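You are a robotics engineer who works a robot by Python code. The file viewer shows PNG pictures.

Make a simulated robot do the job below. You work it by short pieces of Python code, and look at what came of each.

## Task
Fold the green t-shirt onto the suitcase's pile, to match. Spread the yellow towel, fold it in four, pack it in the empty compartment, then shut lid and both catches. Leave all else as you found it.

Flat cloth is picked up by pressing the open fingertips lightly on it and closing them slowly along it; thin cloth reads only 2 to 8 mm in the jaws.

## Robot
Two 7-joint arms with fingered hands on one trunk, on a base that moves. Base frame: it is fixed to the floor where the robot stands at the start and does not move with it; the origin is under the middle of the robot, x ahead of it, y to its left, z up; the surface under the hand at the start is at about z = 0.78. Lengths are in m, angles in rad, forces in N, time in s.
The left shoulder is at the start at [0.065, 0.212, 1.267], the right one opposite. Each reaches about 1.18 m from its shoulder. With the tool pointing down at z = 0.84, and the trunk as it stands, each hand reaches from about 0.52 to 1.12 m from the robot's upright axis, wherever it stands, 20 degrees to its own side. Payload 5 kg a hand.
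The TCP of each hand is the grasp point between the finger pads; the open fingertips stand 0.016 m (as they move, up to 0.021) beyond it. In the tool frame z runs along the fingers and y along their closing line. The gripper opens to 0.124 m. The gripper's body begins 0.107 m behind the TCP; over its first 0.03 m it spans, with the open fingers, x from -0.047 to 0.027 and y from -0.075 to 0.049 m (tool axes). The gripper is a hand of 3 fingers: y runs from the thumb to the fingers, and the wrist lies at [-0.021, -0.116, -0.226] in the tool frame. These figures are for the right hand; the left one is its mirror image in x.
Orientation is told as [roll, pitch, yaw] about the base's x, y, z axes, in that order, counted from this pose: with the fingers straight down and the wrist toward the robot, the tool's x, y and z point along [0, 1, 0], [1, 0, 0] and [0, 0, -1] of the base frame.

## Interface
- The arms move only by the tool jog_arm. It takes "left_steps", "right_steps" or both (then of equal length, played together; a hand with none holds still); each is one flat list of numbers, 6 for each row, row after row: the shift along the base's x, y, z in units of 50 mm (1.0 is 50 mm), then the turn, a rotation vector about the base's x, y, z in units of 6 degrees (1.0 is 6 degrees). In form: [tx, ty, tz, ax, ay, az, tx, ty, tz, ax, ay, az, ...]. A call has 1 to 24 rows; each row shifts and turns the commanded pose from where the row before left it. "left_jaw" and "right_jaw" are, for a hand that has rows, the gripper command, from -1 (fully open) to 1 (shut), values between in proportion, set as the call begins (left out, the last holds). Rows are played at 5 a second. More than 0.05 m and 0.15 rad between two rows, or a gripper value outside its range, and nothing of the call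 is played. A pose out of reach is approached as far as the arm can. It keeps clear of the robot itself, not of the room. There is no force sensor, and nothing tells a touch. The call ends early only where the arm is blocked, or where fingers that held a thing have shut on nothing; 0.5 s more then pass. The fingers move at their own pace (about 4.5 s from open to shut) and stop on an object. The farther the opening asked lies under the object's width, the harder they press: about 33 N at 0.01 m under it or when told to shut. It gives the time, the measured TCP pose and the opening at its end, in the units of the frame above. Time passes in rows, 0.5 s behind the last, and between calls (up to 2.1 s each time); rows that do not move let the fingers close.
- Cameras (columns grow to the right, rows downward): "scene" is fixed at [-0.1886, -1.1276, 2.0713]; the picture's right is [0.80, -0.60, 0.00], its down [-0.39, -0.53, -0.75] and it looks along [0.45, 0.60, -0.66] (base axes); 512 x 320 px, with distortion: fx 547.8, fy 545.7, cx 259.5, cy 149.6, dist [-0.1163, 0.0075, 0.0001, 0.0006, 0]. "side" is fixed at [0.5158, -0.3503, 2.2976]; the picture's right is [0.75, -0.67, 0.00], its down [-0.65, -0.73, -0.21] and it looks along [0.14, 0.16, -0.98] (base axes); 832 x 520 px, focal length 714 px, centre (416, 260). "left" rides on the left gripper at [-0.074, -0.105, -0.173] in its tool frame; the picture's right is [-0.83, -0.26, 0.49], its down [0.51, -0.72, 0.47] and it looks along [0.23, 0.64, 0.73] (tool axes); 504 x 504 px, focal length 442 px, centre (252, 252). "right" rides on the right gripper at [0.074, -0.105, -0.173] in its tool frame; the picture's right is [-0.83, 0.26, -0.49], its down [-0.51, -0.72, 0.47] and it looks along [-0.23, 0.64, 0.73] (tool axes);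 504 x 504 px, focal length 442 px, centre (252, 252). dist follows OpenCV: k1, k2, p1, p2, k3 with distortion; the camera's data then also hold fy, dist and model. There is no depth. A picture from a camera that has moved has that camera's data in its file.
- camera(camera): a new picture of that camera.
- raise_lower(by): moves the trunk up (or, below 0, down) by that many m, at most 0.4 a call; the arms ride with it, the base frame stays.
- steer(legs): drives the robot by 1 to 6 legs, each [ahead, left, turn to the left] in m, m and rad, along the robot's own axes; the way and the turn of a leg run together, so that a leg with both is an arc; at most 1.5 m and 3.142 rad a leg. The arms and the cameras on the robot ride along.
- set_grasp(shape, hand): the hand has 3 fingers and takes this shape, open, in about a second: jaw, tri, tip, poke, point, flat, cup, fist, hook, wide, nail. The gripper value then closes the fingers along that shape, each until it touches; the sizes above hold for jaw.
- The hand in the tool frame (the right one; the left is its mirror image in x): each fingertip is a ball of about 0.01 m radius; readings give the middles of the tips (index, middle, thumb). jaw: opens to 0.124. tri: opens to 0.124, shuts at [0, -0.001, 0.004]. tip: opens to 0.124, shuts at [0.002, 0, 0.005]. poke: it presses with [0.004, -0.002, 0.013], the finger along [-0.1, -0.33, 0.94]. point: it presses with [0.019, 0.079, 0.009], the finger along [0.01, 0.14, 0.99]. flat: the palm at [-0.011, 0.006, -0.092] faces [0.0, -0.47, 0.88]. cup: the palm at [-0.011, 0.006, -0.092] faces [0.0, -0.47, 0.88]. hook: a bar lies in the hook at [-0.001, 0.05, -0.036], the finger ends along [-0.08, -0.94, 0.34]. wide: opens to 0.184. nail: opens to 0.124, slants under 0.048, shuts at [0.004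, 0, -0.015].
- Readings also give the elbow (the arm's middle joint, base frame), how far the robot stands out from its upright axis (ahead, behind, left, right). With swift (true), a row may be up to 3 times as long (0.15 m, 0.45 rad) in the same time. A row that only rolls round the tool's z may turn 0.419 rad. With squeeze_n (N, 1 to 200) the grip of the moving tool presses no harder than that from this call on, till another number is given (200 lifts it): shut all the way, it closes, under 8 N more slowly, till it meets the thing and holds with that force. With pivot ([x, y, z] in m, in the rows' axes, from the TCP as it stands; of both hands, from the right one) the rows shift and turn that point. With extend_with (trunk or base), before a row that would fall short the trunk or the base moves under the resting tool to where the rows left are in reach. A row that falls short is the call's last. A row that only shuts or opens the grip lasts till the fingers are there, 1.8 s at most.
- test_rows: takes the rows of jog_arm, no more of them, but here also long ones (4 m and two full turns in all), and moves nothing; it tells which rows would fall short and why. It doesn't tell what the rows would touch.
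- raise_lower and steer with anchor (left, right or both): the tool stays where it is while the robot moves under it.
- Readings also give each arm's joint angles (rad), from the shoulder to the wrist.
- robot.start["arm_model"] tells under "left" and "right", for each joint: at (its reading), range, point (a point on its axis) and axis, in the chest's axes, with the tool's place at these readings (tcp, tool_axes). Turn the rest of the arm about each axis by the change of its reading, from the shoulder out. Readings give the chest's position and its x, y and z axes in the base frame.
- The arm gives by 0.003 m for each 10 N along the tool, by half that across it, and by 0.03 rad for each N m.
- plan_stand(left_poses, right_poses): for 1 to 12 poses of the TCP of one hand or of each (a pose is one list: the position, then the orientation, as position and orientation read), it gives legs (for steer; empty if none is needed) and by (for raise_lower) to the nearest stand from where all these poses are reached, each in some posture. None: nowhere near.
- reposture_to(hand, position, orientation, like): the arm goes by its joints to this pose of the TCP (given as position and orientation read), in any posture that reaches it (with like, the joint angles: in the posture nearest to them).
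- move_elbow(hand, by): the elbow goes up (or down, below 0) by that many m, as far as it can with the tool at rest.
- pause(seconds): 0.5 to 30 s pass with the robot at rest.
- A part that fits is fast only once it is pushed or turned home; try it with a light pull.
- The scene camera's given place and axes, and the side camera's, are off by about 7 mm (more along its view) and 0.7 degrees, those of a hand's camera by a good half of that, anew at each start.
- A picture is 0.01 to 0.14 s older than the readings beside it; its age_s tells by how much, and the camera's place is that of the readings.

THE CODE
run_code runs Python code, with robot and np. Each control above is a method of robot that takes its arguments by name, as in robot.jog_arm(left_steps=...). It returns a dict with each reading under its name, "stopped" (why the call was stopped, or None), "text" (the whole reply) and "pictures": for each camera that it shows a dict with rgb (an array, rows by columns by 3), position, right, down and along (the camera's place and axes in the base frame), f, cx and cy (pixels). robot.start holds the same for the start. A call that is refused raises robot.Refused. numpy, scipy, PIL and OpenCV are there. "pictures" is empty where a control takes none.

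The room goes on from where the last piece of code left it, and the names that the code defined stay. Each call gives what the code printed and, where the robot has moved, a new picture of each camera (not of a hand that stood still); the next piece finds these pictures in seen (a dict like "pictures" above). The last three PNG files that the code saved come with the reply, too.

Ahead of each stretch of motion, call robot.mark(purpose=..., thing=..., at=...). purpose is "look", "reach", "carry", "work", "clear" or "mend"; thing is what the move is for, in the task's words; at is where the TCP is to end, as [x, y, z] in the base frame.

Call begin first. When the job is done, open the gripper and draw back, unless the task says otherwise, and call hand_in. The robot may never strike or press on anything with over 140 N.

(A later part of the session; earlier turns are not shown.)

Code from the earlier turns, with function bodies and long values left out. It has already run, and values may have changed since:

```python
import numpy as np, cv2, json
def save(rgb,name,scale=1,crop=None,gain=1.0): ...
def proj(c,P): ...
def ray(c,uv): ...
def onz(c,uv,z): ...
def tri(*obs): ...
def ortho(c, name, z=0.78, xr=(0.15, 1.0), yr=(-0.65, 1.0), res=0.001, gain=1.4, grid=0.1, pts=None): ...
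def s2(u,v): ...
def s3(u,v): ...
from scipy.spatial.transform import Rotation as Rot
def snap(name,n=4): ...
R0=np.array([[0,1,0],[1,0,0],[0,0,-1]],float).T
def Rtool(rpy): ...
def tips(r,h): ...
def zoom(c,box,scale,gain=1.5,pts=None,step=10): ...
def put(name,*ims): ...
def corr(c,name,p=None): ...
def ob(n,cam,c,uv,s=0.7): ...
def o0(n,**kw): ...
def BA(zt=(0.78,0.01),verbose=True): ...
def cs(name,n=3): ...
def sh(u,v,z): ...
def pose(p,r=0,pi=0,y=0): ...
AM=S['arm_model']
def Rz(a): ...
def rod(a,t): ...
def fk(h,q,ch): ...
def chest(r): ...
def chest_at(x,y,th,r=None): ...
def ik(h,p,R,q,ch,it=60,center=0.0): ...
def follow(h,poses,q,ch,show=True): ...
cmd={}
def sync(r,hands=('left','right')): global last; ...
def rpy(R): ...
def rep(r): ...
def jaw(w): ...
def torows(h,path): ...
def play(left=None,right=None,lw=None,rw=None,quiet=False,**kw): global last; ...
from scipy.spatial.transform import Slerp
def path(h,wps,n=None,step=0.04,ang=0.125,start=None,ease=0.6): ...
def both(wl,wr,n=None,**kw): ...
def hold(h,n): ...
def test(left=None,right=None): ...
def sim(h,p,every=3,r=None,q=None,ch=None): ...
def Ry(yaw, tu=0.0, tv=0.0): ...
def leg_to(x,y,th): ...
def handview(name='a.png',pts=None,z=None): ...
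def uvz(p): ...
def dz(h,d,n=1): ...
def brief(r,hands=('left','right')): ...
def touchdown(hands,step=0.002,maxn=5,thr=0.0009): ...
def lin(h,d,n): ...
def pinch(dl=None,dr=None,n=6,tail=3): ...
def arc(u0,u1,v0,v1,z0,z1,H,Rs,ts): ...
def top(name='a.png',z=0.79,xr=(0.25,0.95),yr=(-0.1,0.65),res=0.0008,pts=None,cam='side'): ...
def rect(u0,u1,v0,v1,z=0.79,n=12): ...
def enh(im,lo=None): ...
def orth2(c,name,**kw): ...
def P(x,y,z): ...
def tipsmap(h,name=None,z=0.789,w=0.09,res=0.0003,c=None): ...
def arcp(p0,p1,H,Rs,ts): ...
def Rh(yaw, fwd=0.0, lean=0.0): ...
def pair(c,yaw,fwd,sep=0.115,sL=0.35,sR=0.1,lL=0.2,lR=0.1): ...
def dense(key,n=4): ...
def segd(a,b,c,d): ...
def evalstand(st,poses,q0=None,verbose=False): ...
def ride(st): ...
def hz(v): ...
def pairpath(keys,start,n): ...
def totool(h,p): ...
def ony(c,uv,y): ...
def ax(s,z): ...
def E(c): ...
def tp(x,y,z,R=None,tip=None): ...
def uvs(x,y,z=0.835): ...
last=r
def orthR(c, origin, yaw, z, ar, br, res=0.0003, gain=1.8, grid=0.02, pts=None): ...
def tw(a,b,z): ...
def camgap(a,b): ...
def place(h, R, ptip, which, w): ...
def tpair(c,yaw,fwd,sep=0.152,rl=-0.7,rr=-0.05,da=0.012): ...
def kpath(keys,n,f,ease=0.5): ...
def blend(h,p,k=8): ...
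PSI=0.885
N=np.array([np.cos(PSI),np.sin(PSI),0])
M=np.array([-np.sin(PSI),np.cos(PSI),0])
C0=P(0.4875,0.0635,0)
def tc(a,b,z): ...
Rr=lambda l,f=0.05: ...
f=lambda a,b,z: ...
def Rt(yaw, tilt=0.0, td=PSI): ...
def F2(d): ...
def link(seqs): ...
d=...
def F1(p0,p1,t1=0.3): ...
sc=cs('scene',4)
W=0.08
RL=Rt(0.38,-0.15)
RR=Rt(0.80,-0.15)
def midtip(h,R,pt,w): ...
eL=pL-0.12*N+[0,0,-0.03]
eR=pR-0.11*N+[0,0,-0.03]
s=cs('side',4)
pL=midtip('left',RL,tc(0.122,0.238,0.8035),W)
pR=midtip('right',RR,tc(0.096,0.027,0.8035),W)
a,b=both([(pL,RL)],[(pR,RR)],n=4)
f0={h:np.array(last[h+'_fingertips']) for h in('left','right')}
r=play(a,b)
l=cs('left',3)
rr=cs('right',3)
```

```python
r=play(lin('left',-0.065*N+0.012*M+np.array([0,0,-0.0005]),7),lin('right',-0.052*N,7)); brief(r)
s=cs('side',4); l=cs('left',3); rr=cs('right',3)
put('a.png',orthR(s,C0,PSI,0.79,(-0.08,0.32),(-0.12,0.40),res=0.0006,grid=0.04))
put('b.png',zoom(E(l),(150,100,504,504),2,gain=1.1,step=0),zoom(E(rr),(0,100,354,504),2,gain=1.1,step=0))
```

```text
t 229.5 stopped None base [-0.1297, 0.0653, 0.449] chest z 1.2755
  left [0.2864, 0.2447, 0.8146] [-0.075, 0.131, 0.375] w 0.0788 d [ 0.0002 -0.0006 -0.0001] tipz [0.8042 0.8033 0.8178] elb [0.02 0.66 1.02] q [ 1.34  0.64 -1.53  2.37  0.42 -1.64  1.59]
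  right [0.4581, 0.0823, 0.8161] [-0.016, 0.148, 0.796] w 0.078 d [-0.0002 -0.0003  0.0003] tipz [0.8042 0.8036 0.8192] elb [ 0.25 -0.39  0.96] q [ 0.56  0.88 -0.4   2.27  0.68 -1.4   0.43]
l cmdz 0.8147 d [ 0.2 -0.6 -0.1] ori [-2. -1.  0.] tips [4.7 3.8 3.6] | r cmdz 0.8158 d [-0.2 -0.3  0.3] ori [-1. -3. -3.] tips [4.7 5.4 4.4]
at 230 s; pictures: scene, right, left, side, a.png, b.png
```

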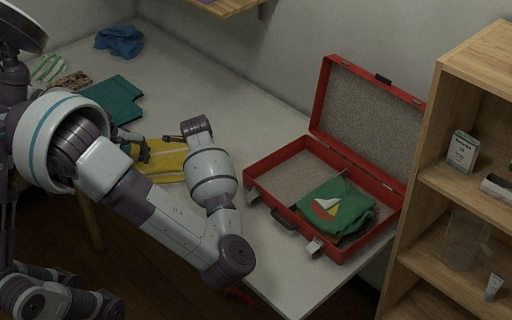

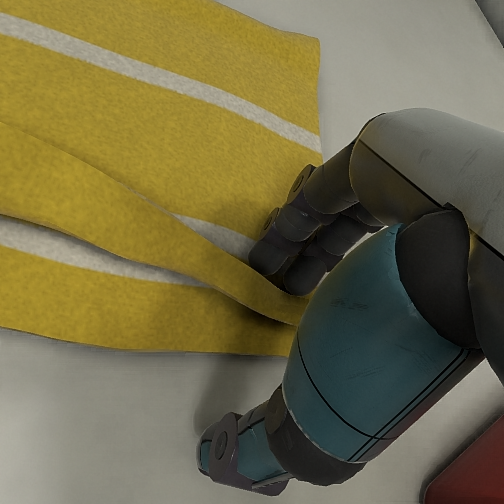

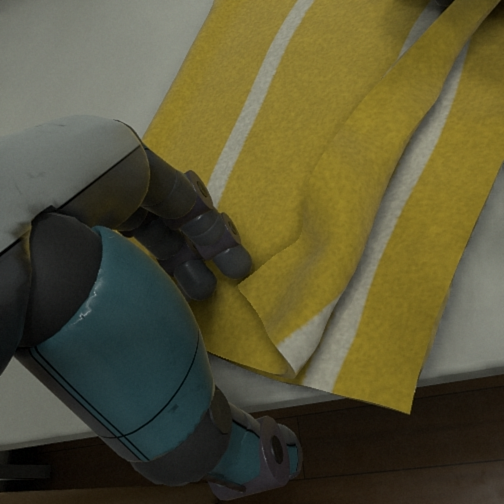

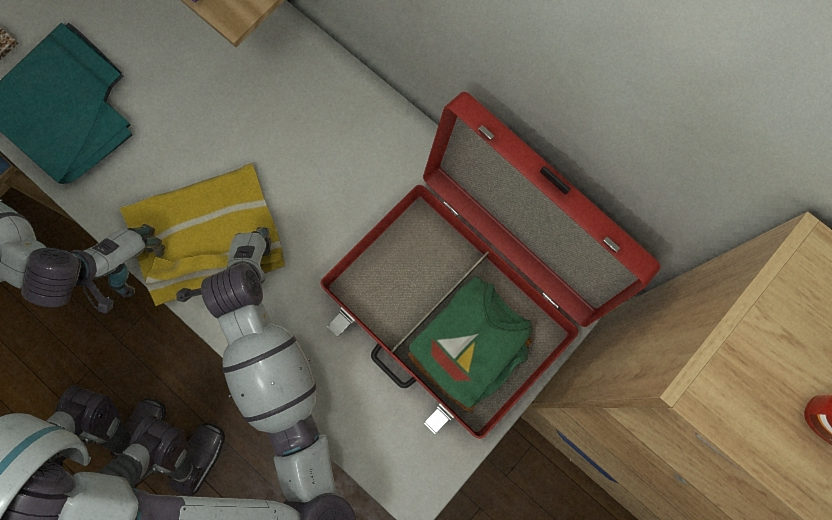

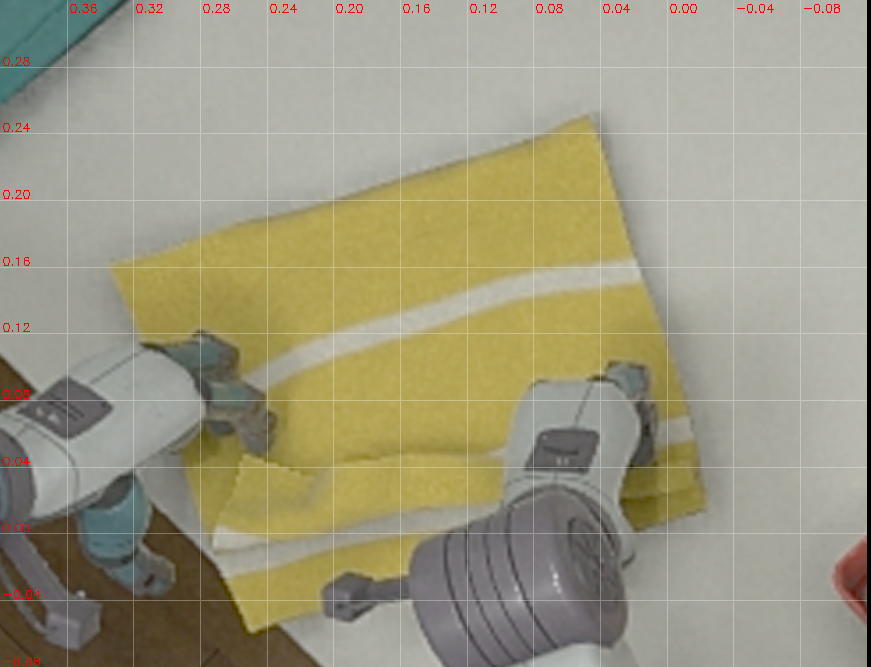

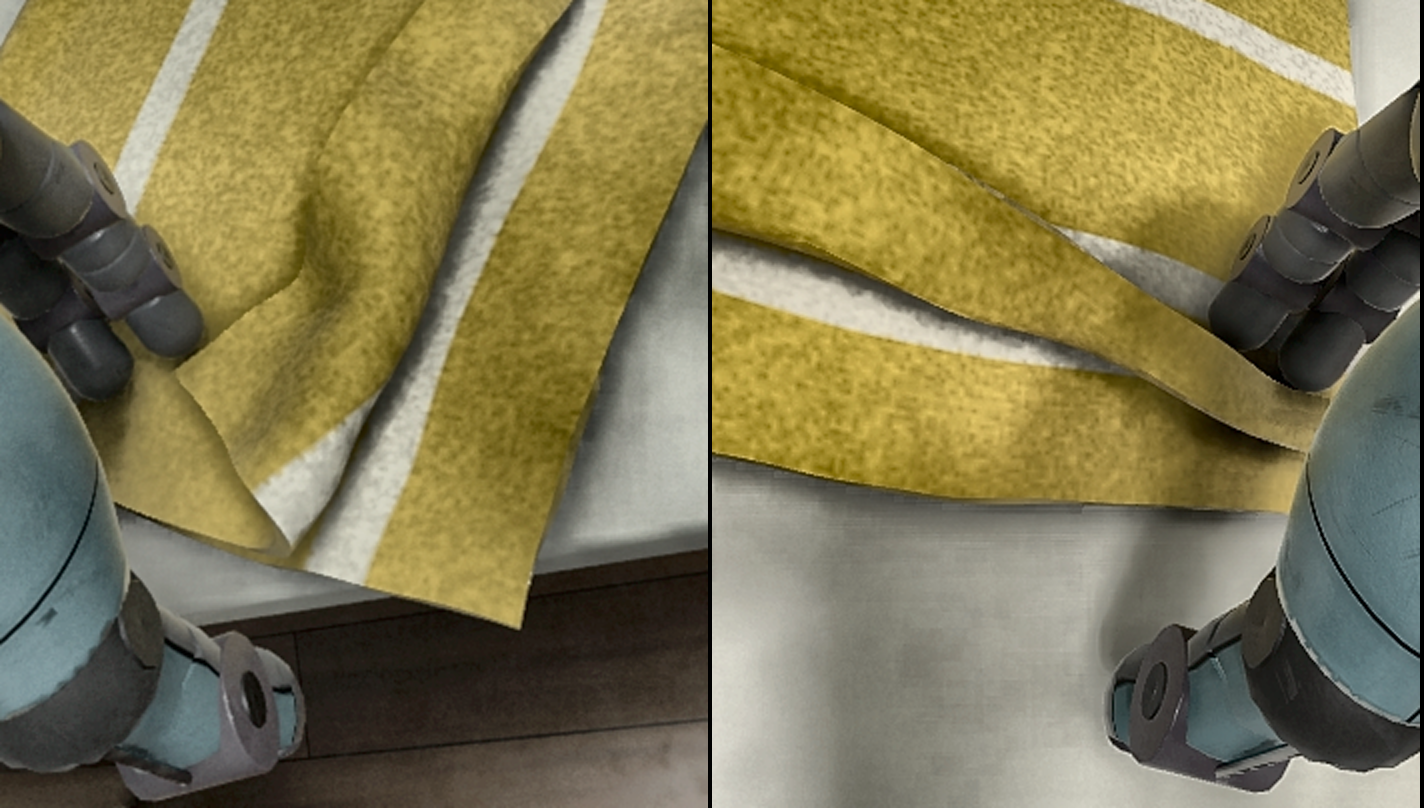

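```python
for h in AM: print(h,np.round(AM[h]['rg'],2).tolist())
def ridge(c,psi,half=0.088,roll=0.0,oL=0.0,oR=0.0,mirror=True):
    # two pinches on a ridge along psi; left hand far, right hand near; roll tips the fingertips toward the left (+m); o tips them outward along the ridge
    n=np.array([np.cos(psi),np.sin(psi),0]); m=np.array([-np.sin(psi),np.cos(psi),0]); c=np.array(c,float)
    Q=rod(n,roll)
    return (c+n*half,Q@rod(-m,oL)@Rz(psi-np.pi/2)@R0),(c-n*half,Q@rod(m,oR)@Rz(psi+(np.pi/2 if mirror else -np.pi/2))@R0)
piv=tc(0.06,0.0,0)
for psi in (1.165,0.885,0.6):
    n=np.array([np.cos(psi),np.sin(psi),0]); m=np.array([-np.sin(psi),np.cos(psi),0])
    c=piv+0.06*n+0.14*m; c[2]=0.806
    for st in ([-0.1297,0.0653,0.449],[-0.1,-0.1,0.6],[-0.1,0.1,0.2]):
        for mir in(True,False):
            a0,b0=ridge(c,psi,mirror=mir)
            yr0=0.8; yr1=psi+(np.pi/2 if mir else -np.pi/2)
            ps=[((cmd['left'][0]+(a0[0]-cmd['left'][0])*t,Rz(0.38+(psi-np.pi/2-0.38)*t)@R0),(cmd['right'][0]+(b0[0]-cmd['right'][0])*t,Rz(yr0+(yr1-yr0)*t)@R0)) for t in np.linspace(0,1,9)]
            ps+=[ridge(c+[0,0,z],psi,mirror=mir) for z in(0.1,0.2)]
            print(psi,np.round(c,3),st,mir,evalstand(st,ps),camgap([a0],[b0]))
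```

```text
left [[-1.15, 2.97], [-0.4, 2.57], [-2.57, 2.57], [0.03, 2.51], [-2.86, 2.86], [-2.01, 2.01], [-3.0, 3.0]]
right [[-1.15, 2.97], [-0.4, 2.57], [-2.57, 2.57], [0.03, 2.51], [-2.86, 2.86], [-2.01, 2.01], [-3.0, 3.0]]
1.165 [0.421 0.22  0.806] [-0.1297, 0.0653, 0.449] True (np.float64(0.0002), np.float64(0.12), np.float64(0.97), np.float64(0.29)) [0.065]
1.165 [0.421 0.22  0.806] [-0.1297, 0.0653, 0.449] False (np.float64(0.0276), np.float64(0.03), np.float64(0.79), np.float64(0.21)) [-0.007]
1.165 [0.421 0.22  0.806] [-0.1, -0.1, 0.6] True (np.float64(0.0002), np.float64(0.15), np.float64(0.9), np.float64(0.29)) [0.065]
1.165 [0.421 0.22  0.806] [-0.1, -0.1, 0.6] False (np.float64(0.048), np.float64(0.03), np.float64(0.79), np.float64(0.22)) [-0.007]
1.165 [0.421 0.22  0.806] [-0.1, 0.1, 0.2] True (np.float64(0.0176), np.float64(0.03), np.float64(0.92), np.float64(0.29)) [0.065]
1.165 [0.421 0.22  0.806] [-0.1, 0.1, 0.2] False (np.float64(0.0289), np.float64(0.03), np.float64(0.79), np.float64(0.22)) [-0.007]
0.885 [0.455 0.245 0.806] [-0.1297, 0.0653, 0.449] True (np.float64(0.0001), np.float64(0.12), np.float64(0.97), np.float64(0.29)) [0.065]
0.885 [0.455 0.245 0.806] [-0.1297, 0.0653, 0.449] False (np.float64(0.0471), np.float64(0.03), np.float64(0.79), np.float64(0.2)) [-0.007]
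0.885 [0.455 0.245 0.806] [-0.1, -0.1, 0.6] True (np.float64(0.0002), np.float64(0.15), np.float64(0.9), np.float64(0.29)) [0.065]
0.885 [0.455 0.245 0.806] [-0.1, -0.1, 0.6] False (np.float64(0.0808), np.float64(0.03), np.float64(0.8), np.float64(0.2)) [-0.007]
0.885 [0.455 0.245 0.806] [-0.1, 0.1, 0.2] True (np.float64(0.0176), np.float64(0.03), np.float64(0.92), np.float64(0.29)) [0.065]
0.885 [0.455 0.245 0.806] [-0.1, 0.1, 0.2] False (np.float64(0.0513), np.float64(0.03), np.float64(0.79), np.float64(0.2)) [-0.007]
0.6 [0.496 0.259 0.806] [-0.1297, 0.0653, 0.449] True (np.float64(0.0001), np.float64(0.12), np.float64(0.97), np.float64(0.29)) [0.065]
0.6 [0.496 0.259 0.806] [-0.1297, 0.0653, 0.449] False (np.float64(0.0796), np.float64(0.03), np.float64(0.79), np.float64(0.19)) [-0.007]
0.6 [0.496 0.259 0.806] [-0.1, -0.1, 0.6] True (np.float64(0.0002), np.float64(0.15), np.float64(0.9), np.float64(0.29)) [0.065]
0.6 [0.496 0.259 0.806] [-0.1, -0.1, 0.6] False (np.float64(0.1188), np.float64(0.03), np.float64(0.8), np.float64(0.18)) [-0.007]
0.6 [0.496 0.259 0.806] [-0.1, 0.1, 0.2] True (np.float64(0.0176), np.float64(0.03), np.float64(0.92), np.float64(0.29)) [0.065]
0.6 [0.496 0.259 0.806] [-0.1, 0.1, 0.2] False (np.float64(0.0859), np.float64(0.03), np.float64(0.79), np.float64(0.19)) [-0.007]
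at 230 s; pictures: none, as the robot has not moved
```

```python
psi=0.75
n=np.array([np.cos(psi),np.sin(psi),0]); m=np.array([-np.sin(psi),np.cos(psi),0]); c=piv+0.06*n+0.14*m; c[2]=0.806
a0,b0=ridge(c,psi); q0={}
for h,(p,R),y0,y1 in(('left',a0,0.38,psi-np.pi/2),('right',b0,0.8,psi+np.pi/2)):
    q=np.array(last[h+'_joint angles'])
    for t in np.linspace(0,1,9): q,e,J=ik(h,cmd[h][0]+(p-cmd[h][0])*t,Rz(y0+(y1-y0)*t)@R0,q,chest(last))
    print(h,np.round(q,2),np.round(J[3],2),np.round(J[5],2))
    for z in(0.1,0.2): q,e,J=ik(h,p+[0,0,z],R,q,chest(last))
    print(h,np.round(q,2),np.round(J[3],2),np.round(J[5],2)); q0[h]=q
for st in ([-0.1297,0.0653,0.449],[-0.13,0.065,0.0],[-0.13,0.065,-0.23],[-0.05,0.0,-0.1],[0.0,-0.05,-0.1],[0.0,-0.15,0.0],[0.05,-0.15,0.0]):
    ps=[ridge([0.69,0.05,1.0],0.067),ridge([0.695,-0.03,0.95],0.067),ridge([0.70,-0.1,0.92],0.067,roll=0.2),ridge([0.705,-0.19,0.85],0.067,roll=0.4)]
    print(st,evalstand(st,[ps[0]]*3+ps,q0),camgap([p[0] for p in ps],[p[1] for p in ps]))
    evalstand(st,[ps[0]]*4+[ps[1],ps[2],ps[2],ps[3],ps[3]],q0,verbose=True)
```

```text
left [ 1.8   0.52 -1.79  1.62  1.49 -0.62 -0.2 ] [0.13 0.66 1.17] [0.48 0.41 1.03]
left [ 2.03  0.57 -1.68  1.75  1.66 -0.83 -0.13] [0.12 0.68 1.27] [0.47 0.41 1.23]
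right [ 0.98  0.77 -0.78  1.95  1.49 -1.41 -1.03] [ 0.35 -0.29  0.97] [0.5  0.12 1.03]
right [ 1.22  0.78 -0.67  2.08  1.7  -1.61 -0.77] [ 0.41 -0.26  1.04] [0.5  0.12 1.23]
[-0.1297, 0.0653, 0.449] (np.float64(0.2015), np.float64(0.03), np.float64(1.09), np.float64(0.28)) [0.065 0.065 0.065 0.065]
l [0.78 0.06 1.  ] e0.033 [ 1.93 -0.37 -1.47  0.39  2.03 -1.26 -1.27] elb [0.32 0.29 1.24] wr [0.75 0.19 1.22]
r [0.6  0.04 1.  ] e0.000 [ 1.07  1.07 -0.45  1.86  1.64 -1.39 -0.66] elb [ 0.36 -0.39  1.09] wr [ 0.63 -0.07  1.23]
l [ 0.78 -0.02  0.95] e0.060 [ 1.86 -0.37 -1.54  0.52  2.   -1.09 -1.17] elb [0.32 0.29 1.21] wr [0.73 0.13 1.17]
r [ 0.61 -0.04  0.95] e0.000 [ 0.86  1.21 -0.37  1.83  1.74 -1.29 -0.85] elb [ 0.31 -0.45  1.12] wr [ 0.64 -0.15  1.18]
l [ 0.79 -0.18  0.85] e0.201 [ 1.7  -0.37 -1.56  0.76  1.4  -1.02 -0.68] elb [0.3  0.28 1.14] wr [0.66 0.02 1.08]
r [ 0.62 -0.2   0.85] e0.000 [ 0.28  1.26 -0.02  1.45  2.36 -1.23 -1.62] elb [ 0.23 -0.5   1.11] wr [ 0.65 -0.39  1.01]
[-0.13, 0.065, 0.0] (np.float64(0.088), np.float64(0.14), np.float64(0.99), np.float64(0.29)) [0.065 0.065 0.065 0.065]
l [0.78 0.06 1.  ] e0.000 [ 1.93  0.31 -1.52  0.91  2.04 -1.18 -1.03] elb [0.41 0.39 1.24] wr [0.79 0.17 1.23]
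r [0.6  0.04 1.  ] e0.000 [ 1.43  0.46 -0.78  1.59  1.48 -1.56 -0.74] elb [ 0.32 -0.34  1.05] wr [ 0.63 -0.07  1.23]
l [ 0.78 -0.02  0.95] e0.000 [ 1.88  0.15 -1.53  0.76  2.02 -1.12 -1.04] elb [0.41 0.32 1.21] wr [0.8  0.09 1.18]
r [ 0.61 -0.04  0.95] e0.000 [ 1.35  0.57 -0.75  1.57  1.51 -1.54 -0.88] elb [ 0.29 -0.38  1.04] wr [ 0.64 -0.15  1.18]
l [ 0.79 -0.18  0.85] e0.088 [ 1.82 -0.26 -1.72  0.31  1.83 -1.21 -0.92] elb [0.39 0.12 1.18] wr [ 0.77 -0.09  1.1 ]
r [ 0.62 -0.2   0.85] e0.000 [ 1.13  0.68 -0.53  1.23  1.88 -1.54 -1.44] elb [ 0.21 -0.43  0.99] wr [ 0.65 -0.39  1.01]
[-0.13, 0.065, -0.23] (np.float64(0.0192), np.float64(0.3), np.float64(1.0), np.float64(0.29)) [0.065 0.065 0.065 0.065]
l [0.78 0.06 1.  ] e0.000 [ 1.94  0.68 -1.54  1.15  2.03 -1.11 -0.93] elb [0.43 0.43 1.24] wr [0.79 0.17 1.23]
r [0.6  0.04 1.  ] e0.000 [ 1.52  0.18 -0.9   1.41  1.46 -1.57 -0.83] elb [ 0.3  -0.31  1.07] wr [ 0.63 -0.07  1.23]
l [ 0.78 -0.02  0.95] e0.000 [ 1.89  0.54 -1.56  1.06  2.01 -1.03 -0.91] elb [0.45 0.37 1.22] wr [0.8  0.09 1.18]
r [ 0.61 -0.04  0.95] e0.000 [ 1.46  0.29 -0.88  1.4   1.48 -1.56 -0.96] elb [ 0.27 -0.36  1.05] wr [ 0.64 -0.15  1.18]
l [ 0.79 -0.18  0.85] e0.019 [ 1.84 -0.08 -1.74  0.33  1.88 -1.21 -0.92] elb [0.42 0.08 1.19] wr [ 0.79 -0.15  1.1 ]
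r [ 0.62 -0.2   0.85] e0.000 [ 1.31  0.39 -0.68  1.04  1.79 -1.6  -1.49] elb [ 0.21 -0.4   1.  ] wr [ 0.65 -0.39  1.01]
[-0.05, 0.0, -0.1] (np.float64(0.0001), np.float64(0.45), np.float64(0.96), np.float64(0.29)) [0.065 0.065 0.065 0.065]
l [0.78 0.06 1.  ] e0.000 [ 1.94  0.72 -1.56  1.39  2.01 -1.07 -0.87] elb [0.45 0.45 1.24] wr [0.79 0.17 1.23]
r [0.6  0.04 1.  ] e0.000 [ 1.42  0.32 -0.88  1.73  1.41 -1.53 -0.57] elb [ 0.38 -0.38  1.03] wr [ 0.63 -0.07  1.23]
l [ 0.78 -0.02  0.95] e0.000 [ 1.9   0.59 -1.59  1.33  1.96 -0.99 -0.82] elb [0.48 0.4  1.22] wr [0.8  0.09 1.18]
r [ 0.61 -0.04  0.95] e0.000 [ 1.34  0.45 -0.85  1.74  1.45 -1.51 -0.71] elb [ 0.34 -0.44  1.01] wr [ 0.64 -0.15  1.18]
l [ 0.79 -0.18  0.85] e0.000 [ 1.89  0.05 -1.8   0.83  1.8  -1.13 -0.67] elb [0.51 0.15 1.21] wr [ 0.81 -0.16  1.1 ]
r [ 0.62 -0.2   0.85] e0.000 [ 1.06  0.63 -0.6   1.51  1.83 -1.43 -1.29] elb [ 0.23 -0.51  0.96] wr [ 0.65 -0.39  1.01]
[0.0, -0.05, -0.1] (np.float64(0.0001), np.float64(0.5), np.float64(0.95), np.float64(0.29)) [0.065 0.065 0.065 0.065]
l [0.78 0.06 1.  ] e0.000 [ 1.95  0.87 -1.58  1.57  2.   -1.05 -0.84] elb [0.46 0.46 1.25] wr [0.79 0.17 1.23]
r [0.6  0.04 1.  ] e0.000 [ 1.4   0.28 -0.93  1.84  1.36 -1.51 -0.44] elb [ 0.44 -0.41  1.02] wr [ 0.63 -0.07  1.23]
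l [ 0.78 -0.02  0.95] e0.000 [ 1.9   0.74 -1.61  1.53  1.94 -0.95 -0.78] elb [0.49 0.41 1.23] wr [0.8  0.09 1.18]
r [ 0.61 -0.04  0.95] e0.000 [ 1.32  0.43 -0.9   1.87  1.39 -1.48 -0.57] elb [ 0.39 -0.47  1.  ] wr [ 0.64 -0.15  1.18]
l [ 0.79 -0.18  0.85] e0.000 [ 1.93  0.24 -1.83  1.17  1.73 -1.07 -0.51] elb [0.57 0.18 1.22] wr [ 0.81 -0.16  1.1 ]
r [ 0.62 -0.2   0.85] e0.000 [ 0.99  0.66 -0.63  1.69  1.8  -1.32 -1.19] elb [ 0.25 -0.57  0.95] wr [ 0.65 -0.39  1.01]
[0.0, -0.15, 0.0] (np.float64(0.0001), np.float64(0.53), np.float64(0.94), np.float64(0.29)) [0.065 0.065 0.065 0.065]
l [0.78 0.06 1.  ] e0.000 [ 1.93  0.85 -1.55  1.47  2.06 -1.15 -1.01] elb [0.41 0.4  1.24] wr [0.79 0.17 1.23]
r [0.6  0.04 1.  ] e0.000 [ 1.42  0.22 -0.96  1.79  1.27 -1.47 -0.34] elb [ 0.48 -0.43  1.03] wr [ 0.63 -0.07  1.23]
l [ 0.78 -0.02  0.95] e0.000 [ 1.89  0.74 -1.58  1.46  2.01 -1.04 -0.94] elb [0.44 0.36 1.22] wr [0.8  0.09 1.18]
r [ 0.61 -0.04  0.95] e0.000 [ 1.33  0.37 -0.93  1.85  1.3  -1.44 -0.44] elb [ 0.44 -0.51  1.  ] wr [ 0.64 -0.15  1.18]
l [ 0.79 -0.18  0.85] e0.000 [ 1.93  0.28 -1.82  1.23  1.74 -1.09 -0.61] elb [0.54 0.16 1.22] wr [ 0.81 -0.16  1.1 ]
r [ 0.62 -0.2   0.85] e0.000 [ 0.95  0.66 -0.66  1.78  1.71 -1.19 -1.05] elb [ 0.29 -0.64  0.94] wr [ 0.65 -0.39  1.01]
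[0.05, -0.15, 0.0] (np.float64(0.0001), np.float64(0.5), np.float64(0.95), np.float64(0.29)) [0.065 0.065 0.065 0.065]
l [0.78 0.06 1.  ] e0.000 [ 1.94  0.94 -1.57  1.64  2.04 -1.1  -0.94] elb [0.43 0.43 1.25] wr [0.79 0.17 1.23]
r [0.6  0.04 1.  ] e0.000 [ 1.39  0.23 -0.98  1.91  1.24 -1.48 -0.24] elb [ 0.52 -0.44  1.01] wr [ 0.63 -0.07  1.23]
l [ 0.78 -0.02  0.95] e0.000 [ 1.89  0.82 -1.61  1.63  1.97 -0.99 -0.86] elb [0.47 0.39 1.23] wr [0.8  0.09 1.18]
r [ 0.61 -0.04  0.95] e0.000 [ 1.3   0.4  -0.95  1.98  1.27 -1.44 -0.35] elb [ 0.48 -0.52  0.99] wr [ 0.64 -0.15  1.18]
l [ 0.79 -0.18  0.85] e0.000 [ 1.94  0.34 -1.84  1.41  1.68 -1.06 -0.47] elb [0.58 0.19 1.23] wr [ 0.81 -0.16  1.1 ]
r [ 0.62 -0.2   0.85] e0.000 [ 0.89  0.73 -0.67  1.91  1.71 -1.13 -1.01] elb [ 0.31 -0.66  0.95] wr [ 0.65 -0.39  1.01]
at 230 s; pictures: none, as the robot has not moved
```

```python
RL2=Rt(0.38,-0.13,td=0.38)
mt=tips(last,'left')[:2].mean(0)
p1=midtip('left',RL2,np.array([mt[0],mt[1],0.8058]),0.0773)
for t in ([-0.008,0.048,0.0047],[0.015,0.048,0.0051]): print(np.round(p1+RL2@np.array(t),4))
pl=[((cmd['left'][0]+p1)/2+[0,0,0.0005],Slerp([0,1],Rot.from_matrix([cmd['left'][1],RL2]))(0.5).as_matrix()),(p1,RL2)]+[(p1-N*0.04*(i+1)/5,RL2) for i in range(5)]
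pr=hold('right',2)+lin('right',-0.03*N,5)
print(camgap(pl,pr))
robot.mark(purpose='mend',thing='yellow towel',at=[float(v) for v in pl[-1][0]])
r=play(pl,pr); brief(r)
def look3(ar=(-0.12,0.28),br=(-0.10,0.40)):
    global s,l,rr
    s=cs('side',4); l=cs('left',3); rr=cs('right',3)
    put('a.png',orthR(s,C0,PSI,0.79,ar,br,res=0.0006,grid=0.04))
    put('b.png',zoom(E(l),(150,100,504,504),2,gain=1.1,step=0),zoom(E(rr),(0,100,354,504),2,gain=1.1,step=0))
look3()
```

```text
[0.3339 0.2546 0.8061]
[0.3253 0.276  0.8057]
[0.099 0.093 0.094 0.094 0.094 0.095 0.095]
t 231.5 stopped None base [-0.1297, 0.0653, 0.449] chest z 1.2755
  left [0.2618, 0.2132, 0.8171] [-0.005, 0.127, 0.377] w 0.0791 d [-0.0002 -0.0005  0.0001] tipz [0.8063 0.8063 0.82  ] elb [0.05 0.62 1.  ] q [ 1.33  0.54 -1.58  2.4   0.39 -1.8   1.62]
  right [0.4394, 0.0587, 0.8165] [-0.016, 0.147, 0.796] w 0.0784 d [ 0.0001 -0.0007  0.0007] tipz [0.8047 0.8041 0.8196] elb [ 0.23 -0.42  0.98] q [ 0.48  0.94 -0.35  2.32  0.69 -1.36  0.45]
l cmdz 0.8170 d [-0.2 -0.5  0.1] ori [-3. -5. -2.] tips [4.7 4.4 3.6] | r cmdz 0.8158 d [ 0.1 -0.7  0.7] ori [-0. -4. -3.] tips [4.7 5.4 4.4]
at 232 s; pictures: scene, right, left, side, a.png, b.png
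```

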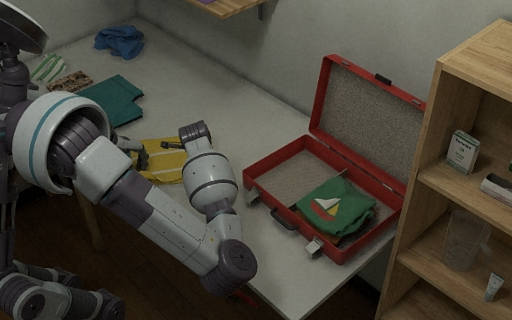

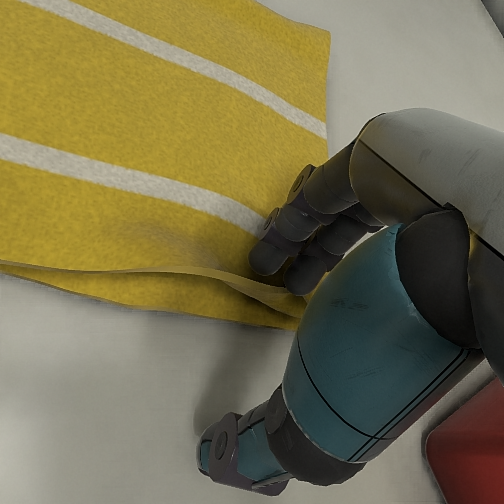

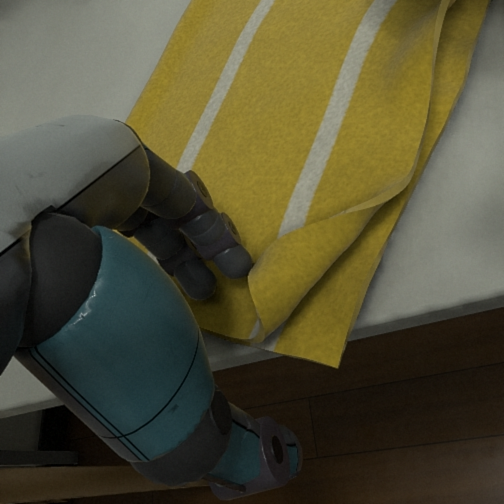

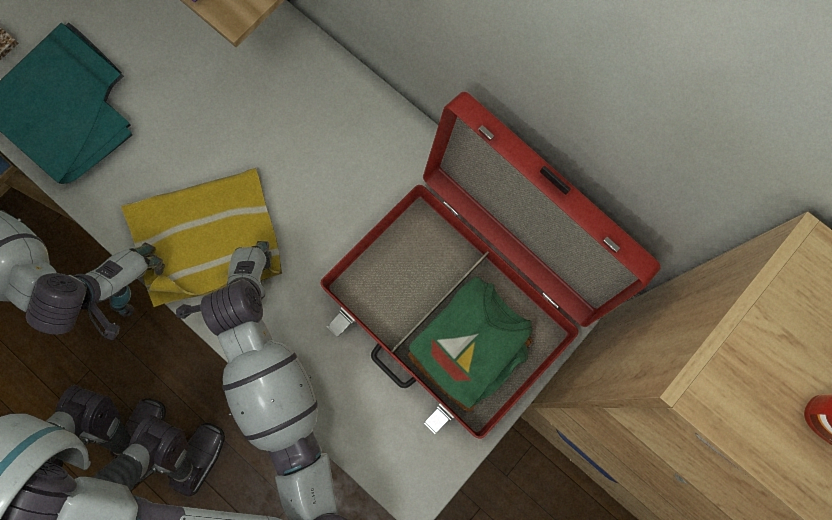

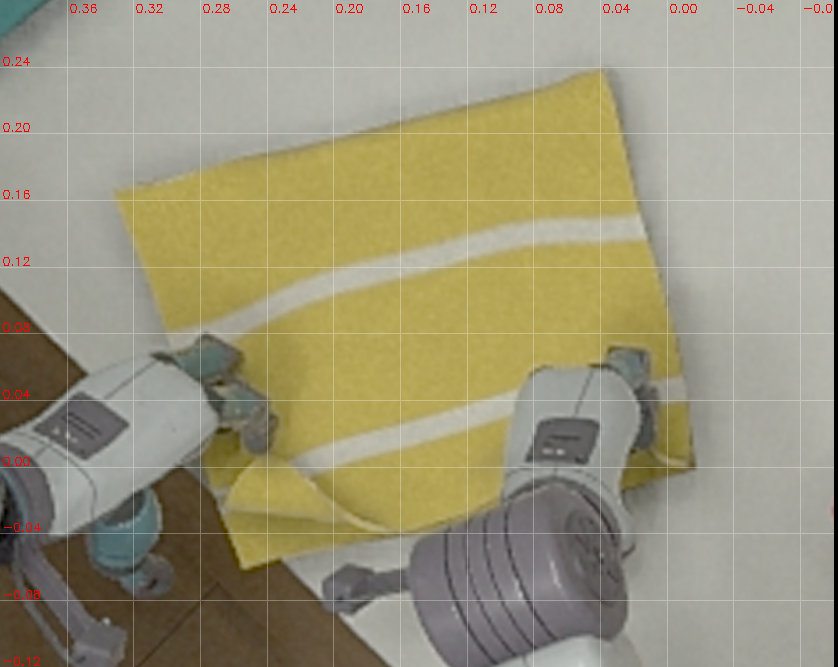

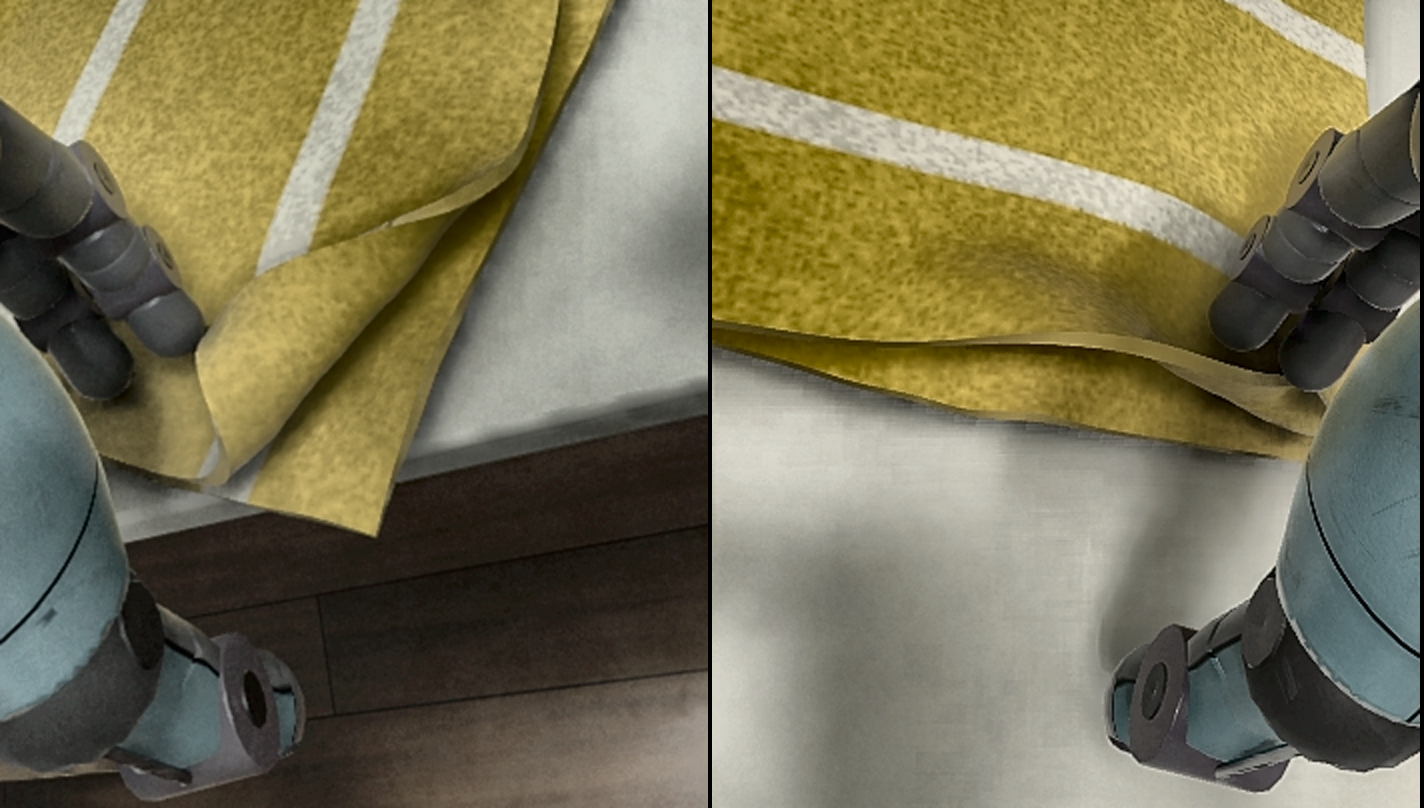

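```python
pl=lin('left',-0.075*N+np.array([0,0,0.001]),7); pr=lin('right',-0.042*N+np.array([0,0,0.003]),7)
print(camgap(pl,pr)); sim('left',pl); sim('right',pr)
robot.mark(purpose='work',thing='yellow towel',at=[float(v) for v in pl[-1][0]])
r=play(pl,pr); brief(r); look3()
```

```text
[0.096 0.098 0.099 0.101 0.102 0.104 0.106]
left maxerr 0.0002 minmarg 0.05 min elbow z 0.96 end q [ 1.27  0.41 -1.65  2.45  0.32 -1.96  1.72] elb [0.08 0.57 0.96]
right maxerr 0.0002 minmarg 0.12 min elbow z 0.98 end q [ 0.34  1.03 -0.27  2.39  0.7  -1.29  0.48] elb [ 0.21 -0.45  1.01]
t 233.4 stopped None base [-0.1297, 0.0653, 0.449] chest z 1.2756
  left [0.2141, 0.1546, 0.8175] [-0.005, 0.129, 0.378] w 0.0791 d [-0.0004 -0.001  -0.0005] tipz [0.8066 0.8066 0.8205] elb [0.08 0.57 0.96] q [ 1.27  0.41 -1.65  2.45  0.31 -1.96  1.72]
  right [0.4123, 0.0274, 0.8187] [-0.016, 0.148, 0.796] w 0.0784 d [-0.0004  0.0005 -0.0001] tipz [0.8068 0.8062 0.8218] elb [ 0.21 -0.45  1.01] q [ 0.34  1.02 -0.27  2.39  0.7  -1.3   0.48]
l cmdz 0.8180 d [-0.4 -1.  -0.5] ori [-4. -3. -1.] tips [4.7 4.4 3.6] | r cmdz 0.8188 d [-0.4  0.5 -0.1] ori [-1. -3. -3.] tips [4.7 5.4 4.4]
at 233 s; pictures: scene, right, left, side, a.png, b.png
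```

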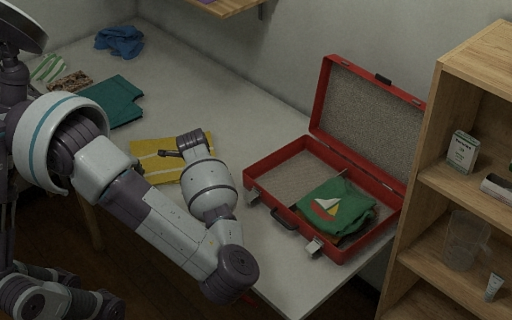

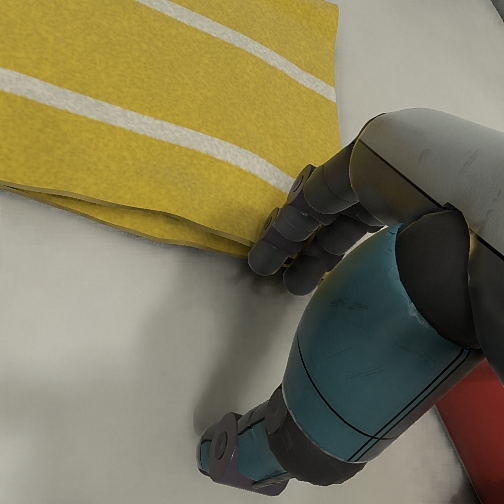

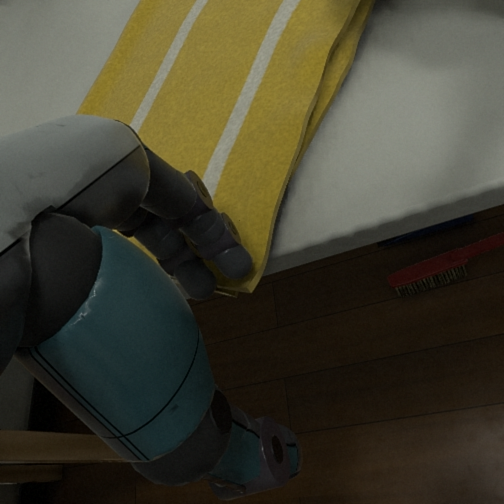

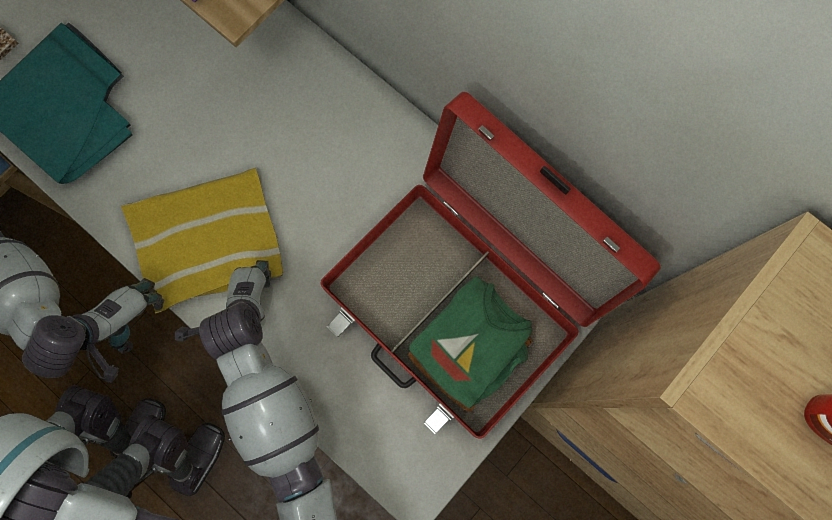

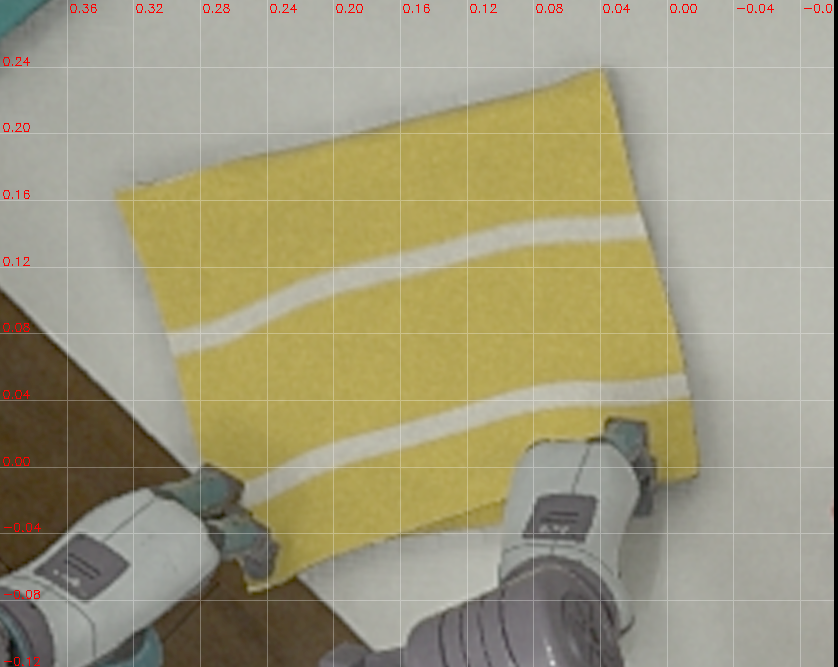

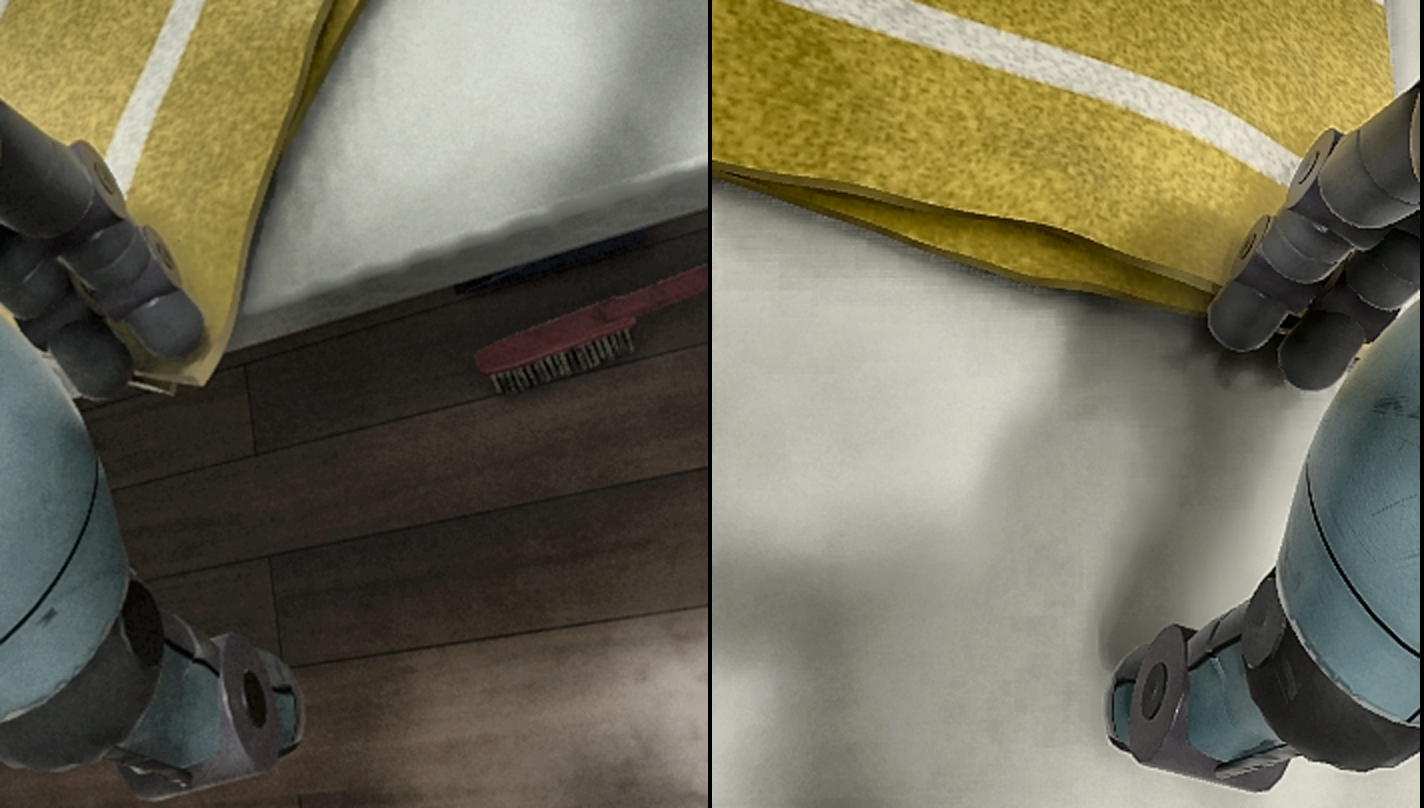

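```python
print('brush',np.round(onz(l,[[388,280],[504,243]],0.02),3),'blue',np.round(onz(l,[[380,244],[472,219]],0.02),3))
put('c.png',ortho(s,None,z=0.02,xr=(-0.4,0.6),yr=(-0.9,0.6),res=0.0015,gain=2.4))
sc=cs('scene',4); ortho(sc,'b.png',z=0.02,xr=(-0.3,0.7),yr=(-0.7,0.6),res=0.0015,gain=2.4)
cs_=[tc(0.165,0.331,0),tc(0.238,0.039,0),tc(-0.006,-0.018,0),tc(-0.072,0.248,0)]
fm=(cs_[0]+cs_[1])/2; nm=(cs_[2]+cs_[3])/2; d=fm-nm; PS2=np.arctan2(d[1],d[0]); C2=(fm+nm)/2; print(PS2,C2,np.linalg.norm(d))
N2=np.array([np.cos(PS2),np.sin(PS2),0]); M2=np.array([-np.sin(PS2),np.cos(PS2),0])
put('a.png',orthR(s,C2,PS2,0.793,(-0.16,0.16),(-0.2,0.2),res=0.0005,grid=0.04))
A,B=ridge(C2+[0,0,0.835]+0.003*N2,PS2,half=0.088)
def rot2(h,y0,t0,y1,p1,n,up=0.035):
    p0,Rs=cmd[h]; out=[]
    for i in range(1,n+1):
        t=i/n; u=t-0.5*np.sin(2*np.pi*t)/(2*np.pi); v=(1-np.cos(np.pi*t))/2
        p=p0+(p1-p0)*v; p[2]+=up*np.sin(np.pi*t**0.6)
        Rr=Slerp([0,1],Rot.from_matrix([Rz(-y0)@Rs,R0]))(u).as_matrix()
        out.append((p,Rz(y0+(y1-y0)*u)@Rr))
    return out
pl=rot2('left',0.38,0,PS2-np.pi/2,A[0],21); pr=rot2('right',0.8,0,PS2+np.pi/2,B[0],21)
print(camgap(pl,pr)); sim('left',pl); sim('right',pr); test(pl,pr)
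print(np.abs(np.array(torows('right',pr)).reshape(-1,6)).max(0))
```

```text
Traceback (most recent call last):
  File "code96", line 1, in <module>
    print('brush',np.round(onz(l,[[388,280],[504,243]],0.02),3),'blue',np.round(onz(l,[[380,244],[472,219]],0.02),3))
                           ~~~^^^^^^^^^^^^^^^^^^^^^^^^^^^^^^
  File "code2", line 19, in onz
    o,d=ray(c,uv); return o+d*(z-o[2])/d[2]
        ~~~^^^^^^
  File "code2", line 13, in ray
    x=(uv[0]-c['cx'])/c['f']; y=(uv[1]-c['cy'])/c.get('fy',c['f'])
       ~~~~~^~~~~~~~
TypeError: unsupported operand type(s) for -: 'list' and 'float'
at 233 s; pictures: none, as the robot has not moved
```

```python
print('brush',[np.round(onz(l,u,0.02),3) for u in[[388,280],[504,243]]],'blue',[np.round(onz(l,u,0.02),3) for u in [[380,244],[472,219]]])
ortho(s,'c.png',z=0.02,xr=(-0.4,0.6),yr=(-0.9,0.6),res=0.0015,gain=2.4)
sc=cs('scene',4); ortho(sc,'b.png',z=0.02,xr=(-0.3,0.7),yr=(-0.7,0.6),res=0.0015,gain=2.4)
cs_=[tc(0.165,0.331,0),tc(0.238,0.039,0),tc(-0.006,-0.018,0),tc(-0.072,0.248,0)]
fm=(cs_[0]+cs_[1])/2; nm=(cs_[2]+cs_[3])/2; d=fm-nm; PS2=np.arctan2(d[1],d[0]); C2=(fm+nm)/2; print(PS2,C2,np.linalg.norm(d))
N2=np.array([np.cos(PS2),np.sin(PS2),0]); M2=np.array([-np.sin(PS2),np.cos(PS2),0])
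put('a.png',orthR(s,C2,PS2,0.793,(-0.16,0.16),(-0.2,0.2),res=0.0005,grid=0.04))
A,B=ridge(C2+[0,0,0.835]+0.003*N2,PS2,half=0.088)
def rot2(h,y0,t0,y1,p1,n,up=0.035):
    p0,Rs=cmd[h]; out=[]
    for i in range(1,n+1):
        t=i/n; u=t-0.5*np.sin(2*np.pi*t)/(2*np.pi); v=(1-np.cos(np.pi*t))/2
        p=p0+(p1-p0)*v; p[2]+=up*np.sin(np.pi*t**0.6)
        Rr=Slerp([0,1],Rot.from_matrix([Rz(-y0)@Rs,R0]))(u).as_matrix()
        out.append((p,Rz(y0+(y1-y0)*u)@Rr))
    return out
pl=rot2('left',0.38,0,PS2-np.pi/2,A[0],21); pr=rot2('right',0.8,0,PS2+np.pi/2,B[0],21)
print(camgap(pl,pr)); sim('left',pl); sim('right',pr); test(pl,pr)
print(np.abs(np.array(torows('right',pr)).reshape(-1,6)).max(0))
```

```text
brush [array([0.532, 0.207, 0.02 ]), array([ 0.575, -0.037,  0.02 ])] blue [array([0.625, 0.214, 0.02 ]), array([0.644, 0.011, 0.02 ])]
1.1682351824061024 [0.4229 0.2214 0.    ] 0.2504800391248772
[0.109 0.109 0.108 0.1   0.09  0.079 0.068 0.058 0.048 0.041 0.037 0.036 0.037 0.04  0.045 0.05  0.055 0.06  0.063 0.065 0.065]
left maxerr 0.0002 minmarg 0.03 min elbow z 0.97 end q [ 1.61  0.67 -1.57  1.98  0.83 -0.92  0.62] elb [0.06 0.69 1.11]
right maxerr 0.0002 minmarg 0.10 min elbow z 0.98 end q [ 0.98  0.78 -0.73  1.99  1.61 -1.69 -1.34] elb [ 0.35 -0.29  0.98]
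every row is in reach
left fingertips at the last pose, as now bent (base frame): [[0.5, 0.277, 0.83], [0.51, 0.299, 0.831], [0.411, 0.324, 0.832]]
right fingertips at the last pose, as now bent (base frame): [[0.341, 0.155, 0.83], [0.349, 0.177, 0.83], [0.436, 0.123, 0.831]]
[0.0346 0.1738 0.3408 0.0997 0.0576 1.3209]
at 233 s; pictures: scene, side, c.png, b.png, a.png
```

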